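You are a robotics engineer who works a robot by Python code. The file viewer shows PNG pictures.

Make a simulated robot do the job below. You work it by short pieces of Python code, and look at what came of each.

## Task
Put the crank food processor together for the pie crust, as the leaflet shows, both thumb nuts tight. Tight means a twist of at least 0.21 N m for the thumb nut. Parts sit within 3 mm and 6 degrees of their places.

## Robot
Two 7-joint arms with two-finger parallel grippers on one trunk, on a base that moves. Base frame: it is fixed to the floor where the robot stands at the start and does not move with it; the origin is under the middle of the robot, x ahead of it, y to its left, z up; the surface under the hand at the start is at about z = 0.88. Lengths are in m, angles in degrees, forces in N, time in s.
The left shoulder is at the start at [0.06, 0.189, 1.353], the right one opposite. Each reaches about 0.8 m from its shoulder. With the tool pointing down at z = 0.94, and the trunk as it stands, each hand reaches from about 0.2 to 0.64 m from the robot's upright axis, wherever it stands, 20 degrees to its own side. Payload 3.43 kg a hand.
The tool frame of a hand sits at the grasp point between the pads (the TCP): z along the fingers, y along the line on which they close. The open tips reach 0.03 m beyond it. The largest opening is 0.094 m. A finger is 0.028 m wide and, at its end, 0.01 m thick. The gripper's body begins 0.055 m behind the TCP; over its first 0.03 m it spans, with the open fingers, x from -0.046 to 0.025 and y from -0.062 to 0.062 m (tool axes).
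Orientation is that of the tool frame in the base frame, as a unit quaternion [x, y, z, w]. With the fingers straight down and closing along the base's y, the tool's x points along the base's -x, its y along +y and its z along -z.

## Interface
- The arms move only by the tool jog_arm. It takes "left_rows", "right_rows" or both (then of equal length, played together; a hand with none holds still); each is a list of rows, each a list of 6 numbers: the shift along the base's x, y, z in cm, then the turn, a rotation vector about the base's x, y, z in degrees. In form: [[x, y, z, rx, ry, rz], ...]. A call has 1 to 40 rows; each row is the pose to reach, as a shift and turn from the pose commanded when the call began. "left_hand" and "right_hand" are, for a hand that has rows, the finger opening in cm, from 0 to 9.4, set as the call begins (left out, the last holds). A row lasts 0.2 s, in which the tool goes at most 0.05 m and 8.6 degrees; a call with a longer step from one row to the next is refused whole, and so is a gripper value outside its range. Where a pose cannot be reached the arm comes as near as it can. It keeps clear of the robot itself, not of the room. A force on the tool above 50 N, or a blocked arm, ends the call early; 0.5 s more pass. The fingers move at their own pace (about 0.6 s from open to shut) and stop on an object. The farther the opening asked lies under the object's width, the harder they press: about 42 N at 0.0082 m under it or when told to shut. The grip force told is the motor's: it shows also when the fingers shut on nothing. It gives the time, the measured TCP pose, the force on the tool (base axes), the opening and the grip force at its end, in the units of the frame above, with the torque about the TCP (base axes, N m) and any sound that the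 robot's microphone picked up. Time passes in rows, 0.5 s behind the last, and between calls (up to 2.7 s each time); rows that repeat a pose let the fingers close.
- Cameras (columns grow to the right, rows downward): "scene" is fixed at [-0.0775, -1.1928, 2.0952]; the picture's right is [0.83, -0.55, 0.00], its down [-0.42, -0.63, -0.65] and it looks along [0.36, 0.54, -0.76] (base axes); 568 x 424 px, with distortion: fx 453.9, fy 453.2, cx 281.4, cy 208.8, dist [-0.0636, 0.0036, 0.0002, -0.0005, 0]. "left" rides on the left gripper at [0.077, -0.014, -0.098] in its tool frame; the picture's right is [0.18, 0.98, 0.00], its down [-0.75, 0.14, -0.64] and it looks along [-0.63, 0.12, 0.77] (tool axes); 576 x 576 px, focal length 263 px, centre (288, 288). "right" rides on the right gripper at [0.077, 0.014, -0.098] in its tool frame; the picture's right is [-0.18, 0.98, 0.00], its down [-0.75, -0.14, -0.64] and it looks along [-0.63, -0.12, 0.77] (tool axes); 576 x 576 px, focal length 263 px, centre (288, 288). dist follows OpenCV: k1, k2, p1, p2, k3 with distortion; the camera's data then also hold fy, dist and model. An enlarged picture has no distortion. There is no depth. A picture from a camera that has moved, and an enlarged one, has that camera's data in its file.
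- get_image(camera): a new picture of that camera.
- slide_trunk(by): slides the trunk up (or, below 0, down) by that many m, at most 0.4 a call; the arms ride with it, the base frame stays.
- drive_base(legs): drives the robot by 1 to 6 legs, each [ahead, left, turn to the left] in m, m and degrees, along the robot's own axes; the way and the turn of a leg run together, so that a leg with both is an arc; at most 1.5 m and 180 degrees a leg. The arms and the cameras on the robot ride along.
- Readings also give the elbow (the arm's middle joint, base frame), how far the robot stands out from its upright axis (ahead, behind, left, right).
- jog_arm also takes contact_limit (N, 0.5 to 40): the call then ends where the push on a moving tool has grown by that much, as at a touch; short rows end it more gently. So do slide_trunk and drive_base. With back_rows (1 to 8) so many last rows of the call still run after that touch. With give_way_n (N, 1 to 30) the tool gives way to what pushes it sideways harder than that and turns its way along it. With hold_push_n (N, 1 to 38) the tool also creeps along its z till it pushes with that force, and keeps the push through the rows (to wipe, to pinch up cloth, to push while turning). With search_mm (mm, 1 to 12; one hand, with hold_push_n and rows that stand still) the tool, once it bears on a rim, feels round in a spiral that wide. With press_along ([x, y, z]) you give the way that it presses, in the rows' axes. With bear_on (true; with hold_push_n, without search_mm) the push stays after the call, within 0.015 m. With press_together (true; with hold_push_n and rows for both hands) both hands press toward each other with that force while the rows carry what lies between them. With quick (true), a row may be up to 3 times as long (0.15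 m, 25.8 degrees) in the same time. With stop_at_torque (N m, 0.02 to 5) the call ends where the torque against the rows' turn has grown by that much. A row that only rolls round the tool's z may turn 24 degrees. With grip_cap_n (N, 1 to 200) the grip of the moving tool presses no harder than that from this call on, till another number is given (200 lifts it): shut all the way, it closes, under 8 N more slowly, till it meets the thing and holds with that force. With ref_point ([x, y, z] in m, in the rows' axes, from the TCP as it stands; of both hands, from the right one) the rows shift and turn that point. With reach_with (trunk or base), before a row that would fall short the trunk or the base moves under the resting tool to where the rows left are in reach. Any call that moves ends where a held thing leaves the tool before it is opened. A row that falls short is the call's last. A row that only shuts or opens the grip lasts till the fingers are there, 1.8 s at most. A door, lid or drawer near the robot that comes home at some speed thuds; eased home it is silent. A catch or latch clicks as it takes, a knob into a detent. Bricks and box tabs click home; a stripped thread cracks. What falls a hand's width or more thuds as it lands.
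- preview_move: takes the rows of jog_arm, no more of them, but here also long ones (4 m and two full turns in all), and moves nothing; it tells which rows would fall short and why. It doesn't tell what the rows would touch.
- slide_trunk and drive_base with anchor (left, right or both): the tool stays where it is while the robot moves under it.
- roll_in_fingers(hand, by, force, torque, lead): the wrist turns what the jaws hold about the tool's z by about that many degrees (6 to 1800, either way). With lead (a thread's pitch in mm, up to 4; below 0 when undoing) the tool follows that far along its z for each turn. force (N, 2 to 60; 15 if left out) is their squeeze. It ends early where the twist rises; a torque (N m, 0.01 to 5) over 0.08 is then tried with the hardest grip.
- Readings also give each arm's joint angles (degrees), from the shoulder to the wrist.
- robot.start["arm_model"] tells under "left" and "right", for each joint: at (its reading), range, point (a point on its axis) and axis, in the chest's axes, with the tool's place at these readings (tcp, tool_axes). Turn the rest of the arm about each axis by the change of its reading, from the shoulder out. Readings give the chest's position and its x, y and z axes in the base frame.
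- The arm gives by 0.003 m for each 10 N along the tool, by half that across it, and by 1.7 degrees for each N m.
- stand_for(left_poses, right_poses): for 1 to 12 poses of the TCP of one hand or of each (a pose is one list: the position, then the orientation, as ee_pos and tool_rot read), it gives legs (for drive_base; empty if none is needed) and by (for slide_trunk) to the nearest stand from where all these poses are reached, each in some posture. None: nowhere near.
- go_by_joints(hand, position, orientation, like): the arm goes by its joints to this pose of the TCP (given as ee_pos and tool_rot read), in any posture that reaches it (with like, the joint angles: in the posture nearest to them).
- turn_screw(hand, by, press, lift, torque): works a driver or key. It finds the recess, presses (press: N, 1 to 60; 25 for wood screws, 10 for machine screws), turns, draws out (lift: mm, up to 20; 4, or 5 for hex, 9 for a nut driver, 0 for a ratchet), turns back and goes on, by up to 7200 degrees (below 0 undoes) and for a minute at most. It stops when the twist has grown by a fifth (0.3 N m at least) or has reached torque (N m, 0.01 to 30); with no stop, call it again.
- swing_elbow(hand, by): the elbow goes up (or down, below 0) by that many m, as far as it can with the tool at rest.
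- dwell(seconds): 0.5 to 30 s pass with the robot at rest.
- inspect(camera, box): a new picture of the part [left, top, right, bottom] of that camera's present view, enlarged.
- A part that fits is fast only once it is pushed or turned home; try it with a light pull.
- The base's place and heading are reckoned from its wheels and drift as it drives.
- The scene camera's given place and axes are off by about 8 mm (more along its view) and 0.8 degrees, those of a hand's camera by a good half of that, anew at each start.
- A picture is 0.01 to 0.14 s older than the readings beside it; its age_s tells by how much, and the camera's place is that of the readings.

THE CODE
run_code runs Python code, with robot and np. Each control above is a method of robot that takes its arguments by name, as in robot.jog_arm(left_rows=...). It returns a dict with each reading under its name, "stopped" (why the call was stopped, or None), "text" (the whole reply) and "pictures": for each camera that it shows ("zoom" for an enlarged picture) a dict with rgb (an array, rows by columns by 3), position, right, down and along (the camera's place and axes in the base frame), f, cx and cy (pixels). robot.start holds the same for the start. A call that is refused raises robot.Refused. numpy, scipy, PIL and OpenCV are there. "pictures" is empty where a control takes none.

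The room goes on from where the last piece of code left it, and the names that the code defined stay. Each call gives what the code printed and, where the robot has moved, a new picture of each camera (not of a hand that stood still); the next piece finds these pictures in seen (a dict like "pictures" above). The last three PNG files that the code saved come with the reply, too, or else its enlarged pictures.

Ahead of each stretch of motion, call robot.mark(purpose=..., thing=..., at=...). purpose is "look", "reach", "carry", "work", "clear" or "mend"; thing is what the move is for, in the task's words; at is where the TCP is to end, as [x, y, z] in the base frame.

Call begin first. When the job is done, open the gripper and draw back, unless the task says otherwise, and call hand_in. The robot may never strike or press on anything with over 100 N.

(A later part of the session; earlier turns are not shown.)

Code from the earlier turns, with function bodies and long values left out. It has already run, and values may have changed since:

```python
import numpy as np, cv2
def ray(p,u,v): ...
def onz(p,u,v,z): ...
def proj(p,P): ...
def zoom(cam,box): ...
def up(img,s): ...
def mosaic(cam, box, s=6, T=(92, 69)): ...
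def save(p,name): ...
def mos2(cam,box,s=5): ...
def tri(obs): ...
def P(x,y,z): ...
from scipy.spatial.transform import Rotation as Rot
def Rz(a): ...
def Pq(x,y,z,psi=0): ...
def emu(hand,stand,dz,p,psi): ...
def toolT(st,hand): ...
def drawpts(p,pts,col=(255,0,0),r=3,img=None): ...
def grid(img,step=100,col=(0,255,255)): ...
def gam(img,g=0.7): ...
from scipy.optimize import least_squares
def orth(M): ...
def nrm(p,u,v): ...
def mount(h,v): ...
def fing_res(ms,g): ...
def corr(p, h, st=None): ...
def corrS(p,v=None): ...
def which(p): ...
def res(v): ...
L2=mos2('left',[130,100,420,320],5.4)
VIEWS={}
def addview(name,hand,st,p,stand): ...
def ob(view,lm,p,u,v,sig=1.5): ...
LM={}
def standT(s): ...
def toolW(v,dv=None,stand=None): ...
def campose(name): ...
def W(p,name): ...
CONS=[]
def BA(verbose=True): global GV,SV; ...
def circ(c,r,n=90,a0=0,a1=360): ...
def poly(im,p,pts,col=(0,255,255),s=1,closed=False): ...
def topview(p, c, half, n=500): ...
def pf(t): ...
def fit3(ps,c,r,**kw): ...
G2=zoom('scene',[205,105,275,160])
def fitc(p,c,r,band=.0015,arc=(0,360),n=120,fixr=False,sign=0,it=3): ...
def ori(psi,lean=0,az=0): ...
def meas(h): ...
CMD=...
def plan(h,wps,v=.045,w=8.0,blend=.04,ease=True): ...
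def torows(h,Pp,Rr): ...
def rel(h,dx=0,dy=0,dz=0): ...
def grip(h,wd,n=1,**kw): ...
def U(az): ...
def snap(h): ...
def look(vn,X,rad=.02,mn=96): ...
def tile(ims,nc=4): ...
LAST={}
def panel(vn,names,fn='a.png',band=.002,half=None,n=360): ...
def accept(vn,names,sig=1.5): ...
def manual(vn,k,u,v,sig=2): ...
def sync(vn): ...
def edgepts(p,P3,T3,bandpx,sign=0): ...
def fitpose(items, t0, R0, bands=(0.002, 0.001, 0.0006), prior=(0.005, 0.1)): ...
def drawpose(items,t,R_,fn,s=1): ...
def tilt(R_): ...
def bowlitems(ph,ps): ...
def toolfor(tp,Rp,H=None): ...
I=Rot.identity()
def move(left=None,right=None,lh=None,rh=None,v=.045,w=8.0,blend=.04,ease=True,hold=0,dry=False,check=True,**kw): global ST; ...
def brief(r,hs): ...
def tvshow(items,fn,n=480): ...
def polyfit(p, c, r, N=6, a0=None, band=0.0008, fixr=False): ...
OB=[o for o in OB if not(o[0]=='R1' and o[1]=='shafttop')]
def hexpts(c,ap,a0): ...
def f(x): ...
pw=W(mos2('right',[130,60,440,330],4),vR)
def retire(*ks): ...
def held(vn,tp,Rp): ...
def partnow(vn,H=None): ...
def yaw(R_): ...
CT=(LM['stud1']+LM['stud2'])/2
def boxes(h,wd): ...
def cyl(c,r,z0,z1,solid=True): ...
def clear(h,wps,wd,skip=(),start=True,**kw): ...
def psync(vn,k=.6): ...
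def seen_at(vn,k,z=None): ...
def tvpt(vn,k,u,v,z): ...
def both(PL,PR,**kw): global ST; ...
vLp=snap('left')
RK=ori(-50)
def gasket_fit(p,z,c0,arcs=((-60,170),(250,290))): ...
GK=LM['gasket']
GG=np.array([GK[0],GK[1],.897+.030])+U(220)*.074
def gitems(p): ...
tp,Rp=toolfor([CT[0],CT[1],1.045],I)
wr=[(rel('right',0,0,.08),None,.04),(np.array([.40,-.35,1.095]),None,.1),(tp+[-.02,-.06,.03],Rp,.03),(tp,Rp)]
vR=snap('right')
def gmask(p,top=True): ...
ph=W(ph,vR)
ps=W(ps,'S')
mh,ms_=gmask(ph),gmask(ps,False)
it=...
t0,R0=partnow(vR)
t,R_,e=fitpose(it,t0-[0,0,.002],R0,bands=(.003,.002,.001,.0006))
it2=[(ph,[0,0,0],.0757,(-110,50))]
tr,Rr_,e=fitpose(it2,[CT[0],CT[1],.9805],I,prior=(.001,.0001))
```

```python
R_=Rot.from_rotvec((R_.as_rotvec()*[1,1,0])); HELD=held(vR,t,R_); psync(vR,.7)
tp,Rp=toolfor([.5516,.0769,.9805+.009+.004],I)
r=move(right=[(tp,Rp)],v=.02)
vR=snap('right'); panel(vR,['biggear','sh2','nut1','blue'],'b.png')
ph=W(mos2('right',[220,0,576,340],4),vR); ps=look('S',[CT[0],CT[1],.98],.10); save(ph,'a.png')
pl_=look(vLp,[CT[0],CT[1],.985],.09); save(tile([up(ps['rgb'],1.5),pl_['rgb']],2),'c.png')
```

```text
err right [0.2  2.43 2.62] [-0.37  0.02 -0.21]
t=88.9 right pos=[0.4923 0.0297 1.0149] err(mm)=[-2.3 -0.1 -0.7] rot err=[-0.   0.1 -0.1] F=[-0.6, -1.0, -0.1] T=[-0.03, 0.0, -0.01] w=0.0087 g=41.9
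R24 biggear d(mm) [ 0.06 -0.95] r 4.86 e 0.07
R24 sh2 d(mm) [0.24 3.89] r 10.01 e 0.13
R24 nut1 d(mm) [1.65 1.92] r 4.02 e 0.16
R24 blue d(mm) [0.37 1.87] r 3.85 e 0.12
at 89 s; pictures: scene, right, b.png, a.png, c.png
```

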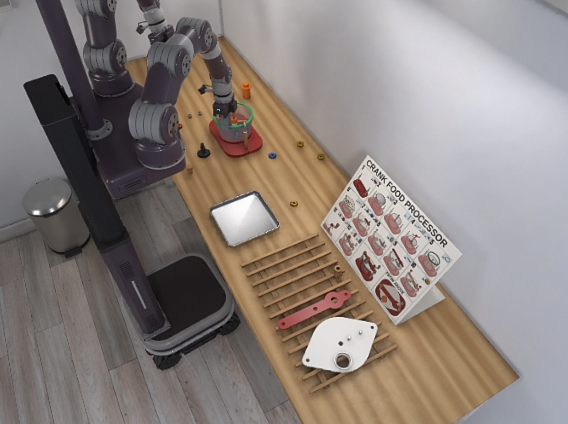

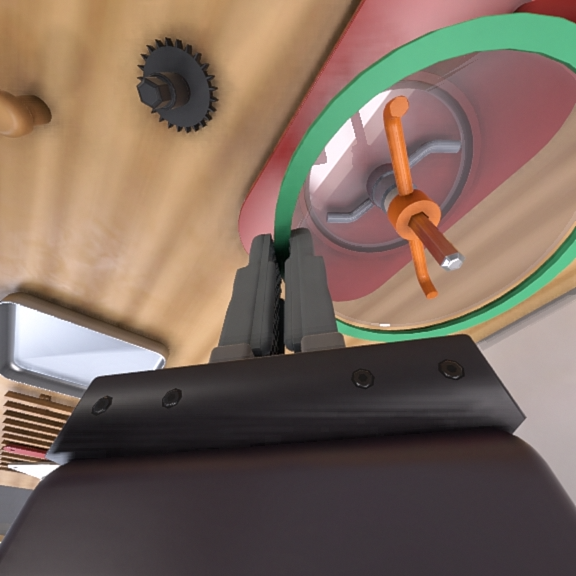

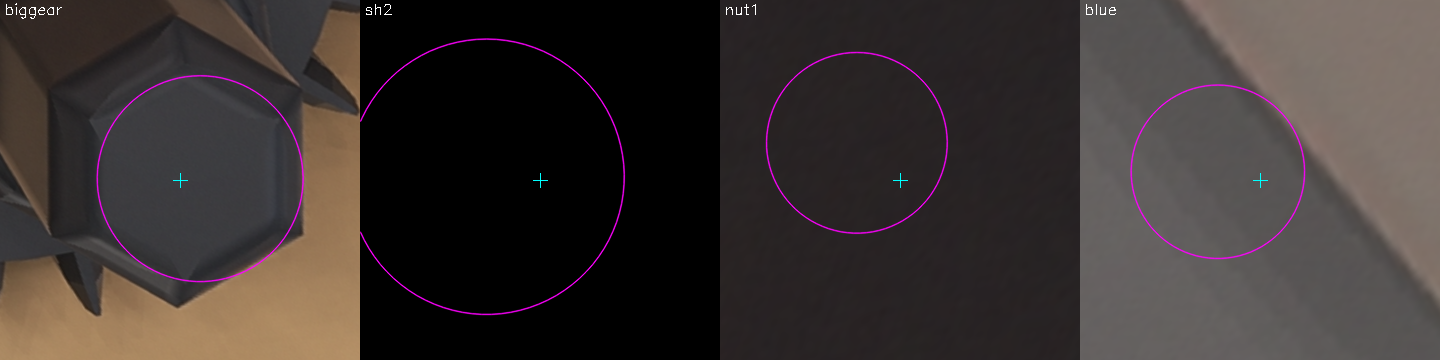

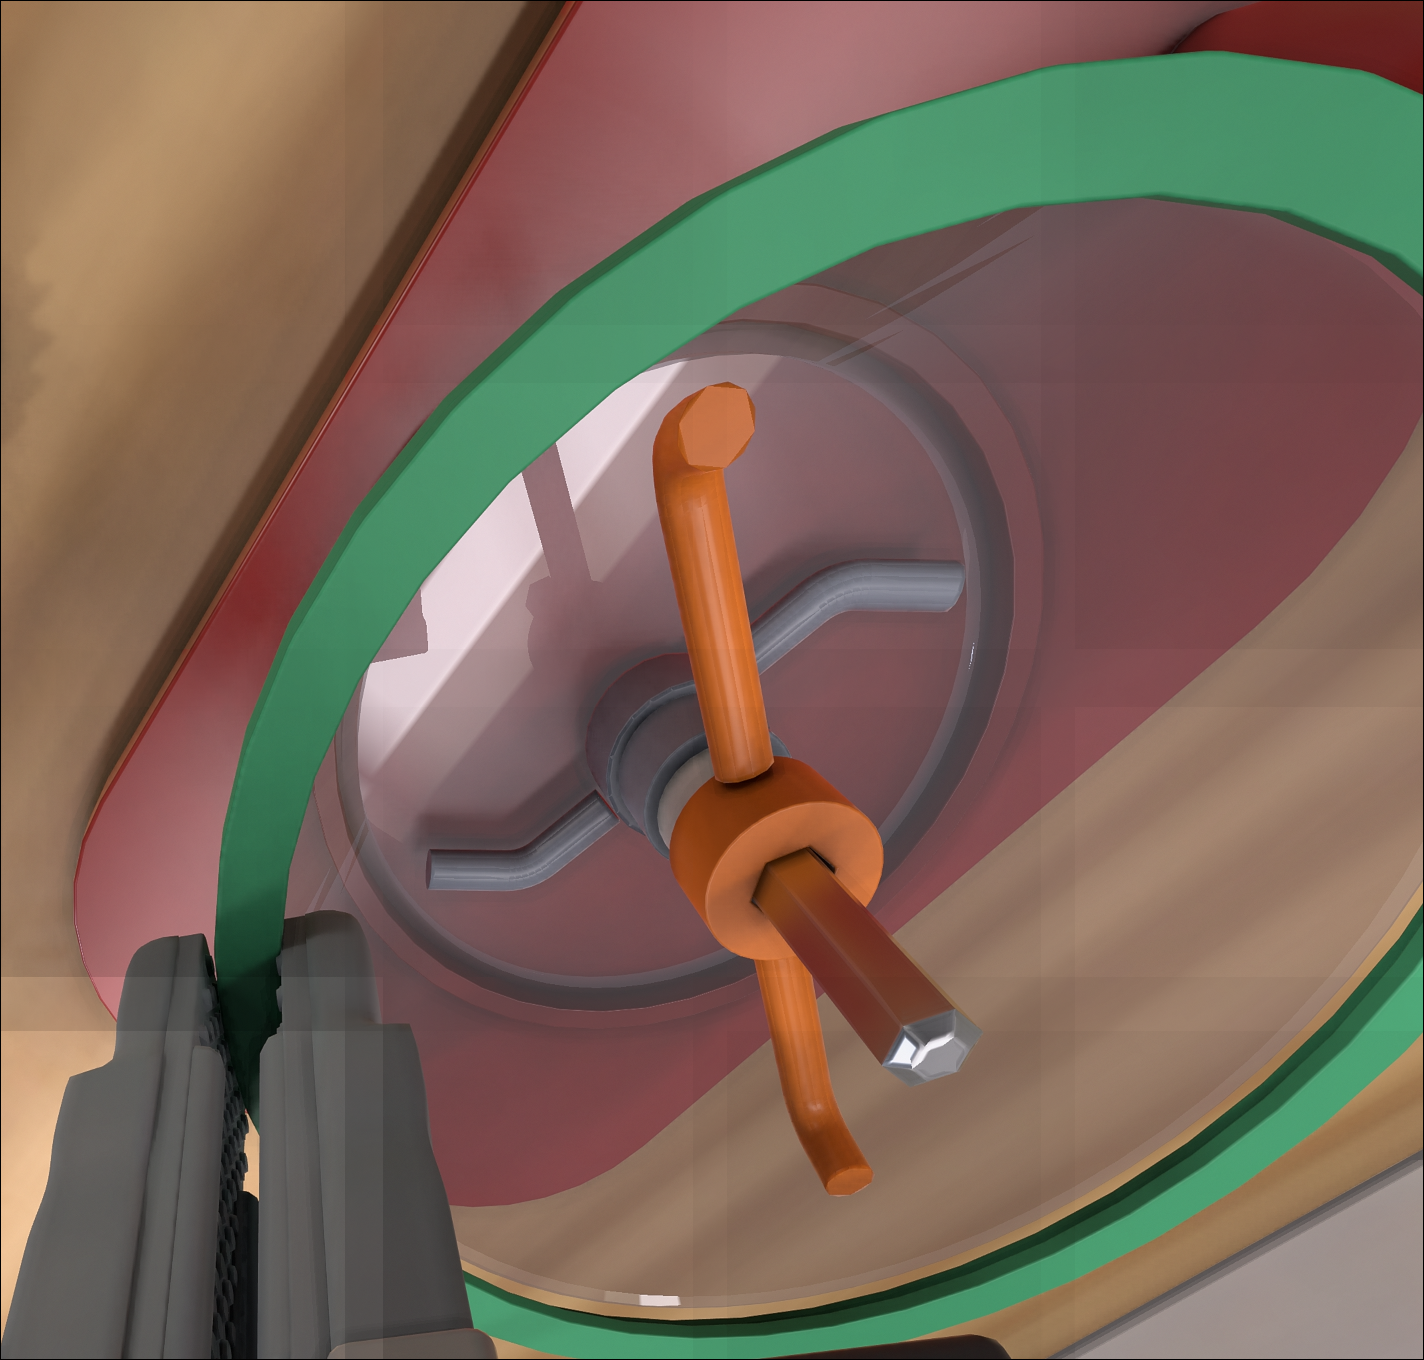

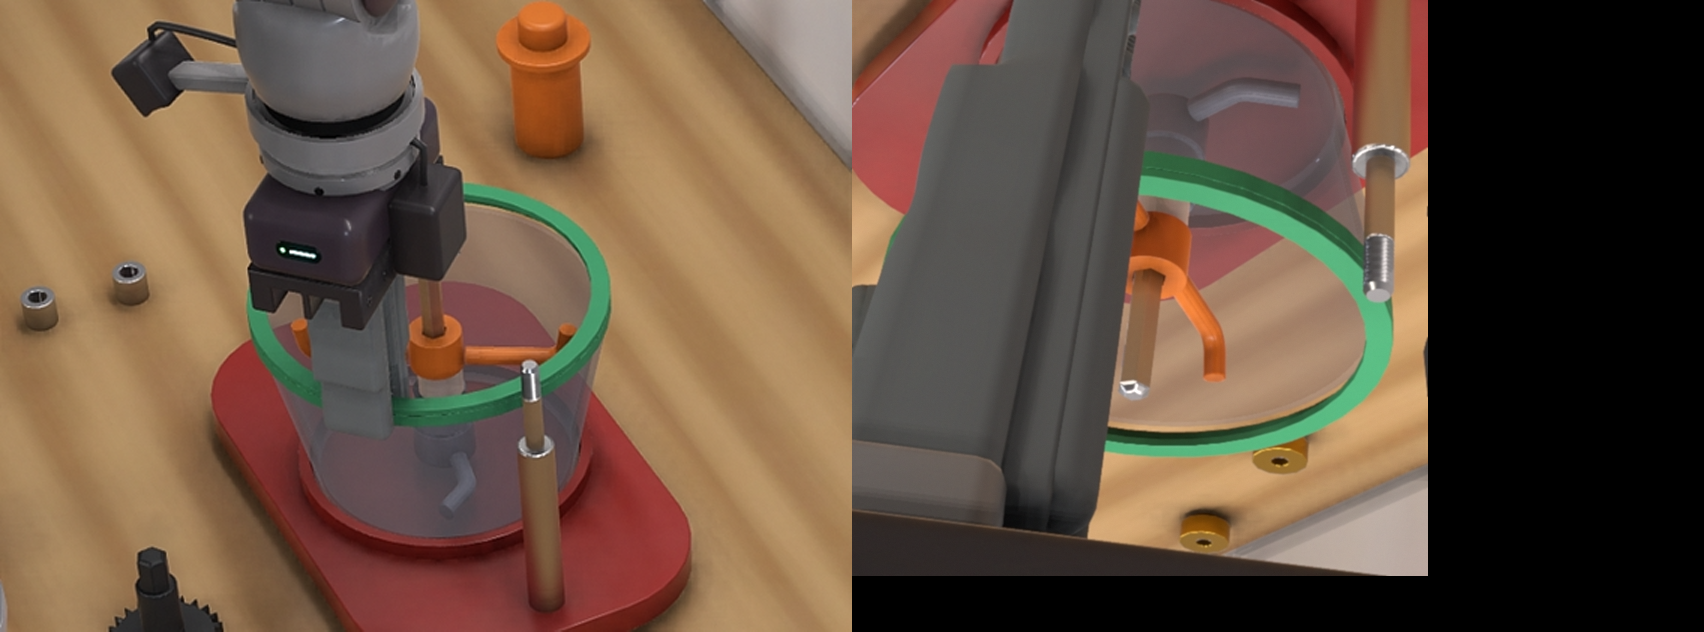

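```python
manual(vR,'biggear',186,176)
ts=fitc(ph,[CT[0],CT[1],.9055],.0611,band=.001,arc=(-110,110)); print('seat',pf(ts))
ob(vR,'seat',ph,*proj(ph,ts[0])[0],2)
L2w=W(L2,'L1'); t_=fitc(L2w,[CT[0],CT[1],.9055],.0611,band=.001); ob('L1','seat',L2w,*proj(L2w,t_[0])[0],1.5); print(pf(t_))
G2w=W(G2,'S'); t_=fitc(G2w,[CT[0],CT[1],.9055],.0611,band=.0015,arc=(-30,120)); ob('S','seat',G2w,*proj(G2w,t_[0])[0],1.5); print(pf(t_))
CONS.append(lambda m:list((m['seat']-(m['stud1']+m['stud2'])/2)[:2]/.00015))
retire('shaft'); ob(vR,'shaft',ph,944,1058,2); ob(vLp,'shaft',pl_,1134-852,394,1.5)
ob(vR,'otip',ph,850,1181,2); ob(vLp,'otip',pl_,1215-852,376,1.5)
BA(); print(VIEWS[vR]['dv']*1000,LM['seat'],LM['shaft'],LM['otip']); CT=(LM['stud1']+LM['stud2'])/2
ph=W(ph,vR); ps=W(ps,'S'); pl_=W(pl_,vLp); mh,ms_,ml=gmask(ph),gmask(ps,False),gmask(pl_,False)
it=[(mh,[0,0,0],.0787,(60,195)),(mh,[0,0,0],.0706,(60,195)),(mh,[0,0,0],.0787,(-40,-5)),(mh,[0,0,0],.0706,(-70,-5)),(ms_,[0,0,0],.0787,(-25,45)),(ms_,[0,0,0],.0706,(-110,-50)),(ml,[0,0,0],.0787,(-60,20)),(ml,[0,0,0],.0706,(45,105))]
t0,R0=partnow(vR)
t,R_,e=fitpose(it,t0,R0,bands=(.0015,.001,.0006)); print('gasket',t,tilt(R_),e,'predicted',t0,tilt(R0))
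it2=[(ph,[0,0,0],.0757,(-75,10))]; tr,Rr_,e=fitpose(it2,[CT[0],CT[1],.9805],I,prior=(.001,.0001),bands=(.0006,.0004)); print('rim',tr,e,CT)
```

```text
seat (0.5511,0.0768,0.9055) r=60.95 e=0.05
(0.5504,0.0769,0.9055) r=60.99 e=0.07
(0.5503,0.0757,0.9055) r=60.95 e=0.13
rms 0.58 worst [('S', 'stud2', 3.0), ('R1', 'holder', 1.9), ('R1', 'old_shafttop', 1.9), ('L0', 'old14_greyblade', 1.8)]
left [ 0.0838 -0.0166 -0.1042] [-0.2634  0.2084 -0.2682]
right [ 0.0762  0.015  -0.0942] [ 0.5302  0.306  -0.029 ]
stands {0: array([ 0.0008, -0.0005, -0.001 ]), 1: array([0., 0., 0.])} tip [0.0137 0.0007 0.0002]
[-0.414   0.06   -0.6628 -0.1119  0.1433 -0.0133] [0.5509 0.0767 0.9045] [0.5513 0.077  1.0132] [0.6    0.0432 0.9717]
gasket [0.5501 0.0761 0.992 ] [ 0.01 -0.04] 0.49956555226224586 predicted [0.5501 0.0761 0.9919] [0.08 0.03]
rim [0.5522 0.0767 0.9801] 0.19550414602587968 [0.5509 0.0767 1.0274]
at 89 s; pictures: none, as the robot has not moved
```

```python
d=np.array([.5514,.0769,0])-t; z0=CMD['right'][0][2]
r=move(right=[(rel('right',d[0],d[1],-.0005),None,.0003),(rel('right',d[0],d[1],-.011),None)],v=.002,contact_limit=4)
def gnow():
    global vR
    vR=snap('right'); ph=W(mos2('right',[220,0,576,340],3),vR); ps=look('S',[CT[0],CT[1],.98],.10); pl_=look(vLp,[CT[0],CT[1],.985],.09)
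    ms_,ml,mh=gmask(ps,False),gmask(pl_,False),gmask(ph)
    it=[(ms_,[0,0,0],.0787,(-25,45)),(ms_,[0,0,0],.0706,(-110,-50)),(ml,[0,0,0],.0787,(-60,20)),(ml,[0,0,0],.0706,(45,105))]
    t0,R0=partnow(vR); t,R_,e=fitpose(it,t0,R0,bands=(.003,.0015,.001)); print('gasket (left+scene)',t,tilt(R_),e,'by the hand',t0,tilt(R0))
    save(tile([cv2.resize(ph['rgb'],None,fx=.6,fy=.6),up(ps['rgb'],1.4)[:,100:700],pl_['rgb']],3),'a.png')
gnow()
```

```text
t=90.2 right pos=[0.4931 0.0291 1.0139] err(mm)=[-1.5 -0.7 -1.7] rot err=[-0.1 -0.  -0.1] F=[0.0, -0.6, 1.1] T=[0.0, -0.01, -0.02] w=0.0087 g=41.8
  stopped in row 4 (right hand): the force on the tool changed by as much as was asked; the commanded pose now lies on the row's line, as far along as the tool got
gasket (left+scene) [0.5509 0.077  0.9912] [-0.08 -0.04] 0.0902394732527181 by the hand [0.5516 0.0762 0.991 ] [-0.03  0.12]
at 90 s; pictures: scene, a.png
```

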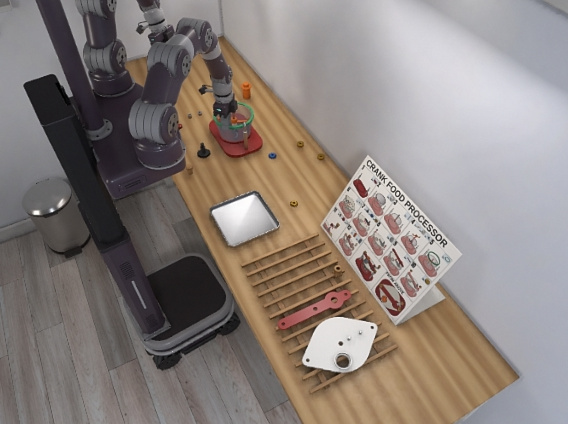

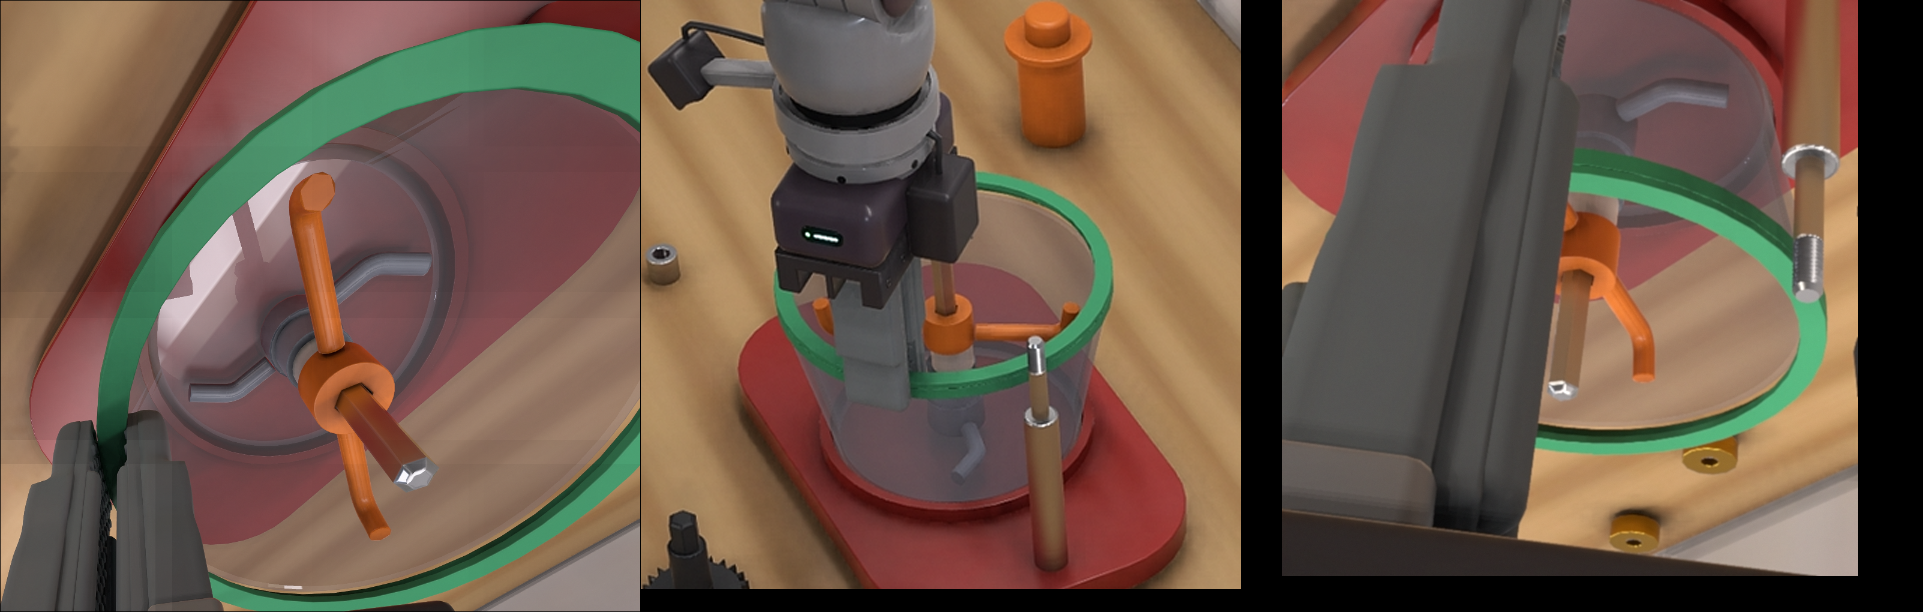

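```python
r=move(right=[(rel('right',0,0,-.002),None)],hold=3)
print(r['text'][-400:])
gnow()
```

```text
t=91.1 right pos=[0.493  0.0292 1.0138] err(mm)=[-1.6 -0.6  0.2] rot err=[-0.1 -0.  -0.1] F=[-1.6, -0.5, 5.4] T=[-0.06, 0.02, -0.01] w=0.0087 g=41.8
 71.4, 0.3, 27.7, 90.7]
right_elbow: [0.3775, -0.0733, 1.4433]
right joints allow a turn about the tool's z of: [80.0, -260.0]
trunk travel left (down, up): [-0.934, 0.056]
robot x, y, heading: [0.0953, -0.0735, -0.0]
stands out: [0.453, 0.253, 0.518, 0.279]
chest position: [0.0979, -0.073, 1.3623]
chest axes: [[1.0, -0.0006, -0.0008], [0.0006, 1.0, -0.0015], [0.0008, 0.0015, 1.0]]
stops so far: 1
gasket (left+scene) [0.5511 0.0774 0.991 ] [-0.14 -0.04] 0.2522217600781059 by the hand [0.5516 0.0763 0.9909] [-0.03  0.14]
at 91 s; pictures: scene, a.png
```

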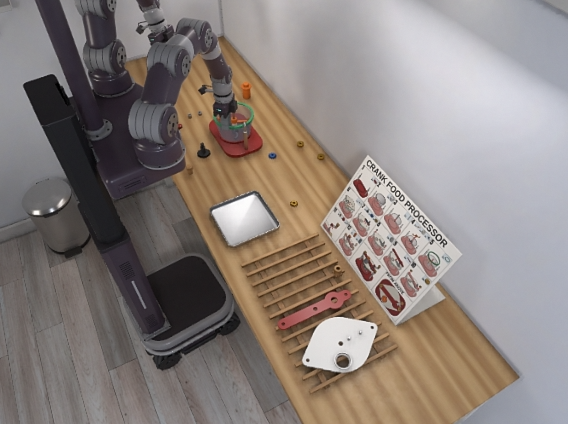

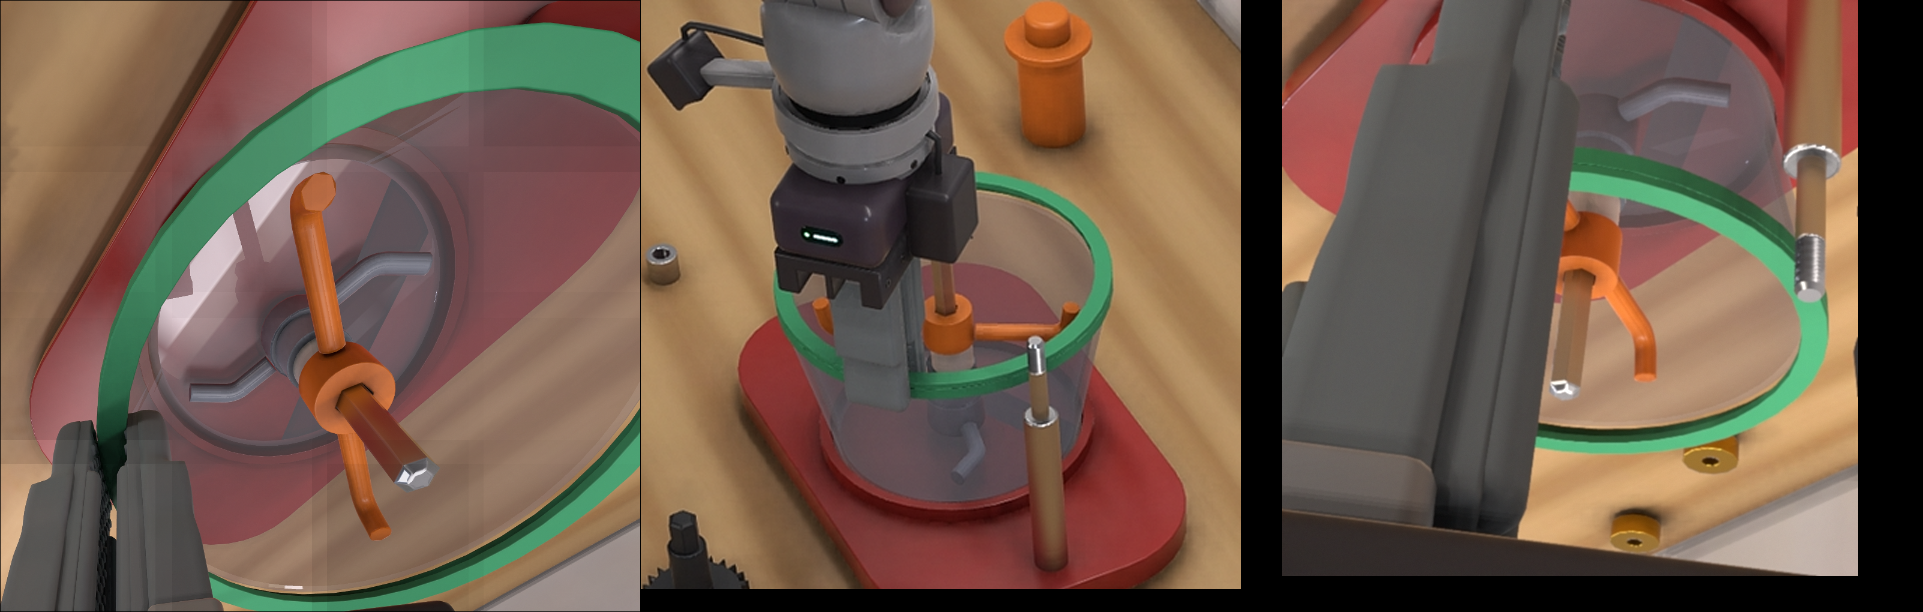

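```python
panel(vR,['biggear'],'b.png')
ph=W(mos2('right',[330,215,576,345],6),vR)
t0,R0=partnow(vR); im=gam(ph['rgb'],.7)
for r_,dz,col in((.0706,0,(0,255,255)),(.0706,-.003,(255,255,0)),(.0755,-.009,(255,0,255))): poly(im,ph,t0+R0.apply(circ([0,0,dz],r_,40,-45,-25)),col)
poly(im,ph,circ([.5511,.0767,.982],.075,40,-45,-25),(255,0,0)); poly(im,ph,circ([.5511,.0767,.982],.075,40,-5,10),(255,0,0)); poly(im,ph,t0+R0.apply(circ([0,0,-.009],.0755,40,-5,10)),(255,0,255))
save(im,'a.png')
```

```text
R26 biggear d(mm) [-0.08 -1.18] r 4.85 e 0.09
at 91 s; pictures: b.png, a.png
```

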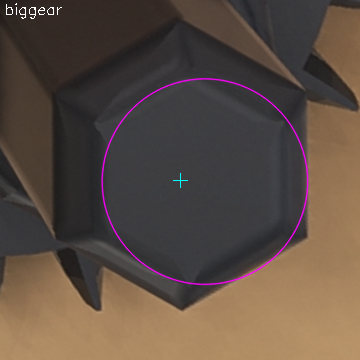

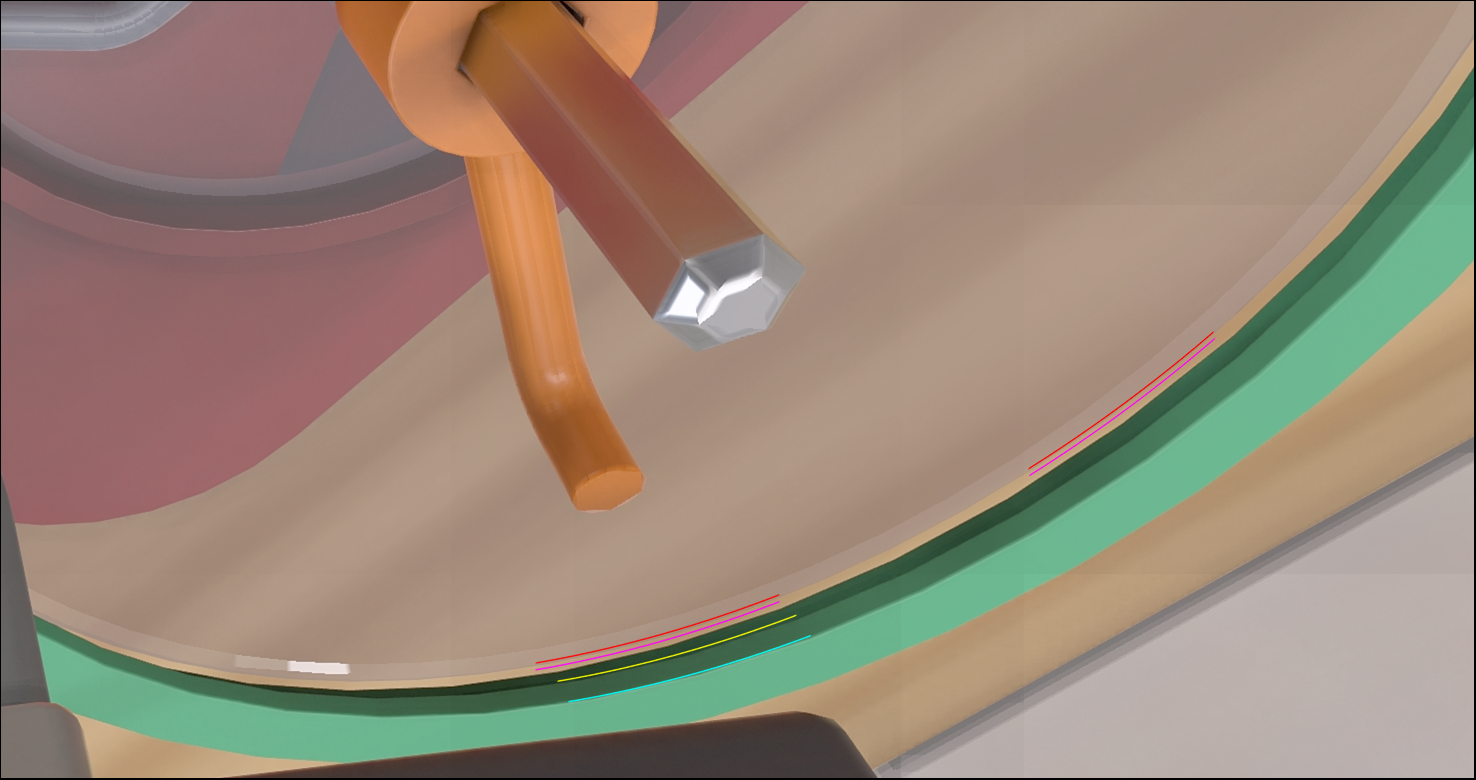

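```python
d=U(200)*.0008
r=move(right=[(rel('right',d[0],d[1],.0027),None)])
gnow()
r=move(right=[(rel('right',0,0,-.009),None)],v=.002,contact_limit=3.5)
gnow()
```

```text
t=91.8 right pos=[0.4924 0.0292 1.0126] err(mm)=[-1.4 -0.4 -3.7] rot err=[-0.   0.1 -0.1] F=[1.0, 0.2, 0.1] T=[0.0, -0.01, -0.01] w=0.0087 g=42.4
gasket (left+scene) [0.5502 0.0771 0.9918] [-0.09 -0.1 ] 0.20574361479217623 by the hand [0.5507 0.076  0.991 ] [0.05 0.09]
t=92.9 right pos=[0.4948 0.0293 1.0133] err(mm)=[ 1.  -0.3 -0. ] rot err=[-0.   0.1 -0.1] F=[0.4, -0.4, -0.1] T=[-0.03, -0.02, -0.01] w=0.0087 g=42.0
  stopped in row 3 (right hand): the force on the tool changed by as much as was asked; the commanded pose now lies on the row's line, as far along as the tool got
gasket (left+scene) [0.5507 0.077  0.9914] [-0.1  -0.11] 0.22332378031303118 by the hand [0.5526 0.0765 0.9908] [0.1  0.11]
at 93 s; pictures: scene, a.png
```

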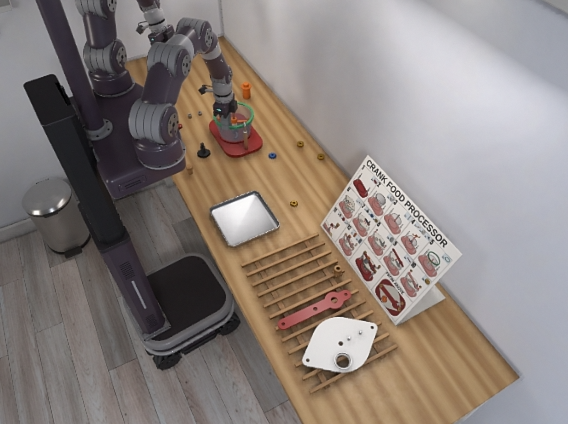

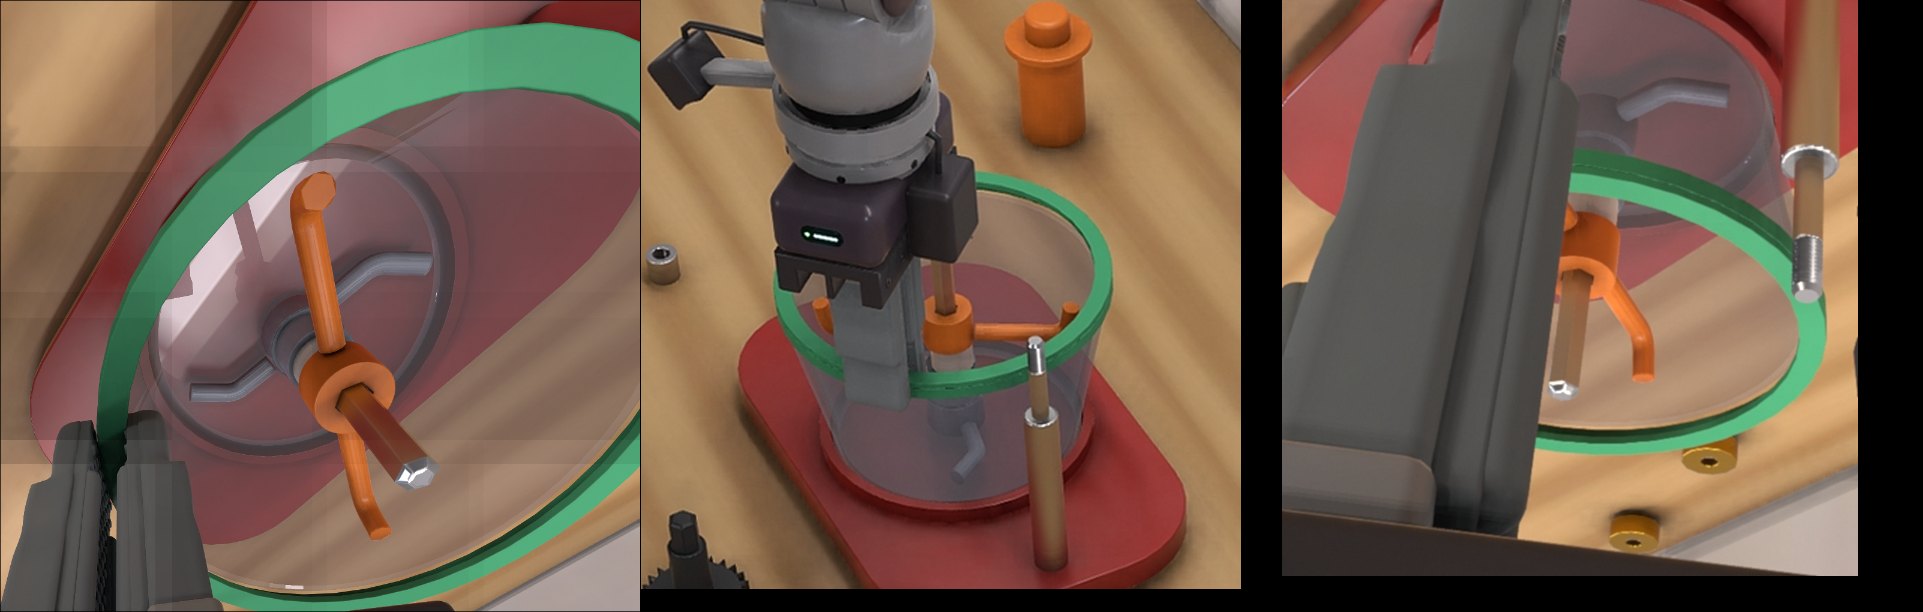

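```python
panel(vR,['biggear'],'b.png'); manual(vR,'biggear',0,0); OB.pop()
ph=W(mos2('right',[220,0,576,345],5),vR)
ts=fitc(ph,[CT[0],CT[1],.9045],.061,band=.001,arc=(-110,110)); print('seat',pf(ts)); ob(vR,'seat',ph,*proj(ph,ts[0])[0],1.5)
c,rr,a,im=polyfit(LAST[(vR,'biggear')][0],LM['biggear'],.0043,a0=30); ob(vR,'biggear',LAST[(vR,'biggear')][0],*proj(LAST[(vR,'biggear')][0],c)[0],2); print(c,rr)
to=fitc(ph,LM['otip'],.0034,band=.001); ob(vR,'otip',ph,*proj(ph,to[0])[0],3)
BA(False); print(VIEWS[vR]['dv']*1000); ph=W(ph,vR); pw=W(pw,'R10')
pl_=W(mos2('left',[250,230,330,326],6),vLp)
def rimfit(items,x0):
    x=np.array(x0)
    for bd in(.0008,.0005,.0004):
        D=[]
        for p,arc in items:
            n=int((arc[1]-arc[0])/2); a=np.radians(np.linspace(*arc,n)); L=np.c_[np.cos(a),np.sin(a),0*a]
            e,nr,ok=edgepts(p,x[:3]+L*x[3],np.c_[-np.sin(a),np.cos(a),0*a],max(2.5,bd*p['f']/np.linalg.norm(x[:3]-p['position']))); D.append((p,L[ok],e[ok],nr[ok]))
        s=least_squares(lambda x:np.concatenate([((proj(p,x[:3]+L*x[3])-e)*nr).sum(1) for p,L,e,nr in D]),x,loss='cauchy',x_scale=.001); x=s.x
    return x,np.median(np.abs(s.fun))
for x0 in([.5511,.0767,.982,.075],[.5517,.0767,.9805,.0757]): print(rimfit([(pw,(95,265)),(pw,(-70,-30)),(pw,(15,60)),(ph,(-70,10))],x0))
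tt,Rt=toolW(VIEWS[vR]); print('tips z',(tt+Rt@[0,0,.03])[2],'gasket',partnow(vR)[0])
x,_=rimfit([(pw,(95,265)),(pw,(-70,-30)),(pw,(15,60)),(ph,(-70,10))],[.5511,.0767,.982,.075])
im=gam(pw['rgb'],.8); 
for a in((100,130),(170,190),(230,260),(-70,-50),(20,40)): poly(im,pw,circ(x[:3],x[3],20,*a))
save(im,'a.png'); save(gam(up(ph['rgb'][900:1500,100:700],2),.6),'c.png')
```

```text
R28 biggear d(mm) [ 0.97 -0.94] r 4.86 e 0.09
seat (0.5522,0.0765,0.9045) r=61.16 e=0.04
[0.395  0.0529 0.9347] 0.004321676208900631
[-0.1969 -0.1639 -0.7542 -0.0602  0.2927  0.8052]
(array([0.5527, 0.0761, 0.9794, 0.0763]), np.float64(0.2797767580626964))
(array([0.5527, 0.0761, 0.9794, 0.0763]), np.float64(0.2684955148153859))
tips z 0.9823656011553423 gasket [0.5524 0.0764 0.99  ]
at 93 s; pictures: b.png, a.png, c.png
```

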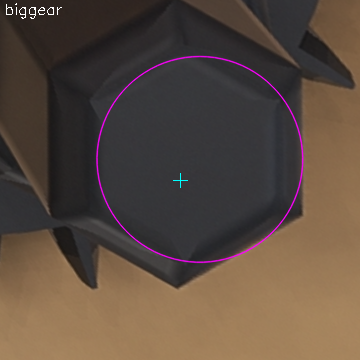

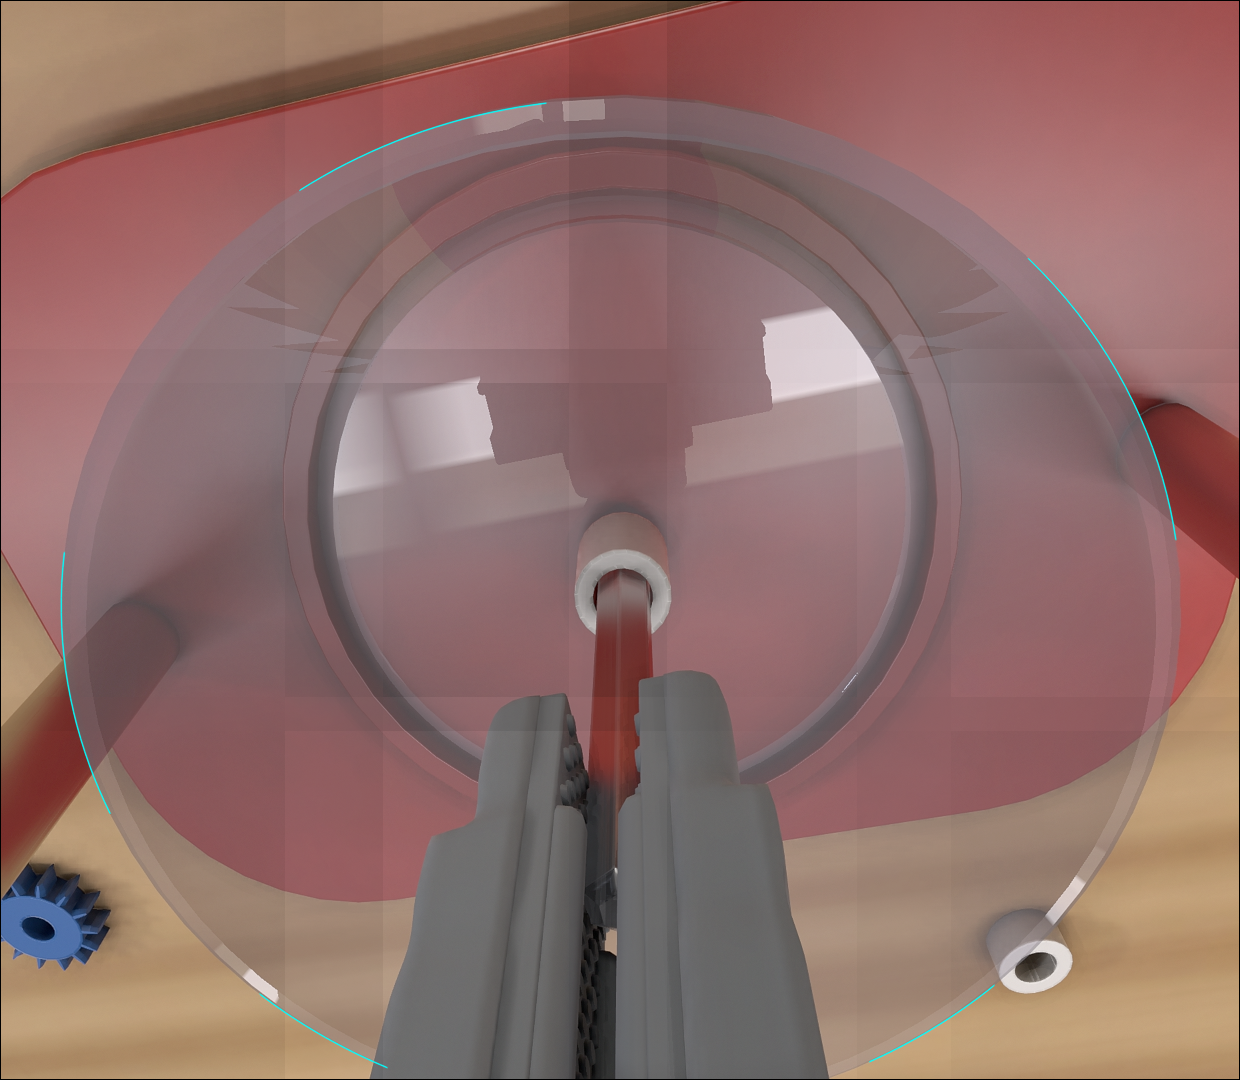

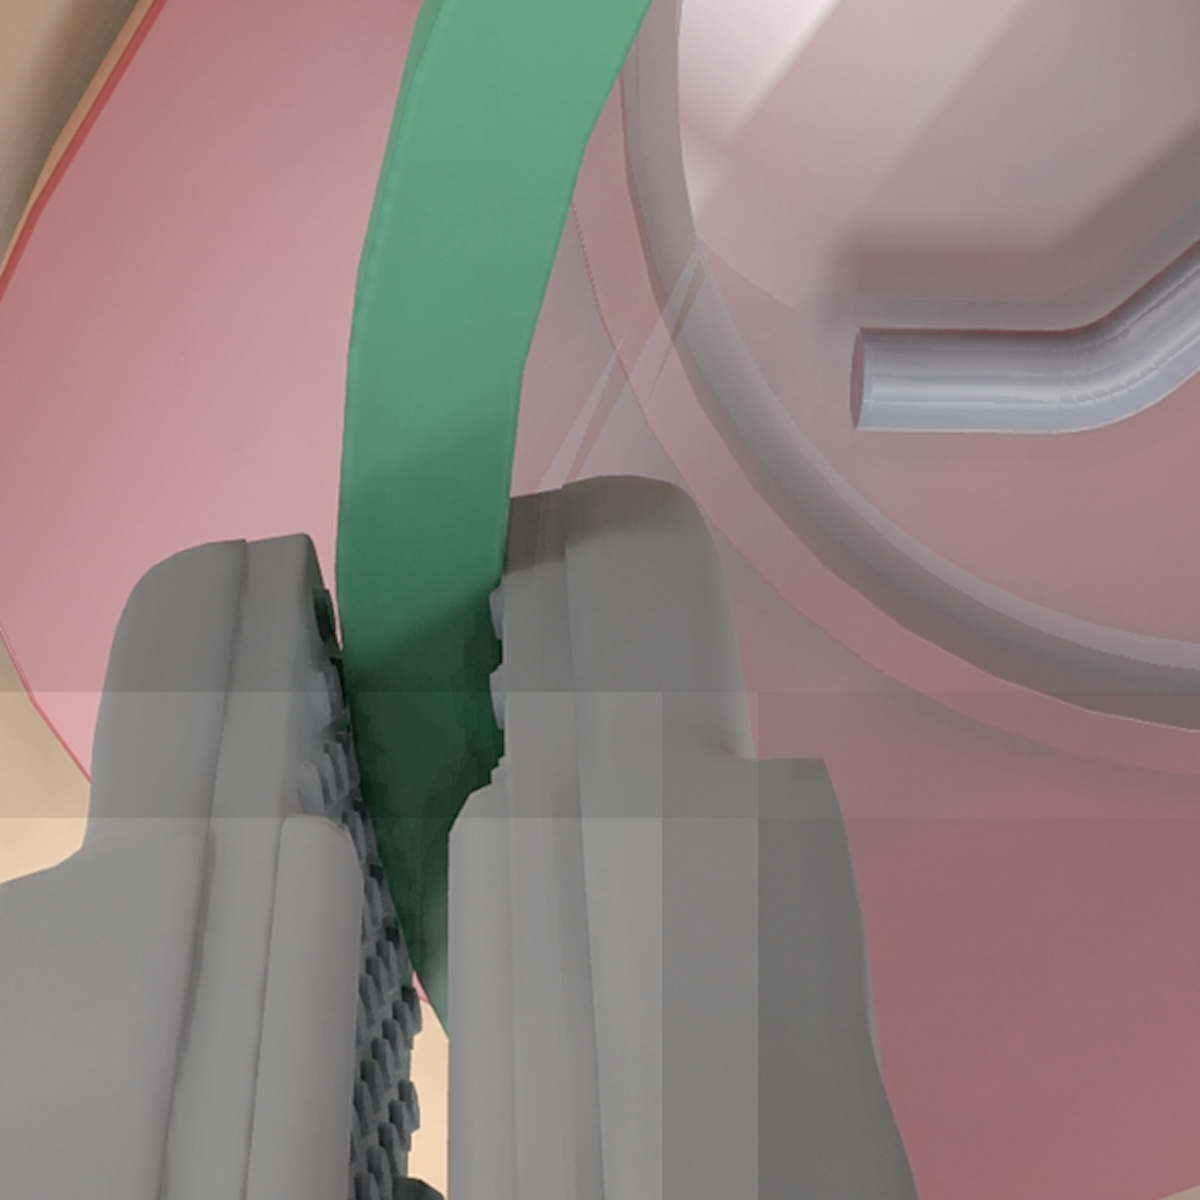

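```python
def unroll(p,c,r0,r1,a0,a1,W_=1400,H=200):
    a=np.radians(np.linspace(a0,a1,W_)); rr=np.linspace(r0,r1,H); A,Rr=np.meshgrid(a,rr)
    uv=proj(p,np.c_[c[0]+(Rr*np.cos(A)).ravel(),c[1]+(Rr*np.sin(A)).ravel(),np.full(A.size,c[2])])-.5
    im=cv2.remap(p['rgb'],uv[:,0].reshape(H,W_).astype(np.float32),uv[:,1].reshape(H,W_).astype(np.float32),cv2.INTER_CUBIC)
    im=gam(im,.8)
    for q in np.arange(np.ceil(a0/10)*10,a1,10): cv2.putText(im,str(int(q)),(int((q-a0)/(a1-a0)*W_),12),0,.4,(0,255,255),1)
    for q in np.arange(r0,r1,.001): y=int((q-r0)/(r1-r0)*H); cv2.line(im,(0,y),(10,y),(0,255,255)); cv2.putText(im,str(round(q*1000)),(12,y+4),0,.35,(0,255,255),1)
    return im
c=[.5513,.0767,.9817]; ps=look('S',[CT[0]+.04,CT[1]+.05,.98],.03)
save(np.vstack([unroll(ph,c,.070,.080,-90,70),unroll(pl_,c,.070,.080,-90,70),unroll(ps,c,.070,.080,-90,70)]),'a.png')
pl2=W(mos2('left',[255,225,325,300],6),vLp); save(up(gam(pl2['rgb'],.8),2),'b.png')
```

```text
at 93 s; pictures: a.png, b.png
```

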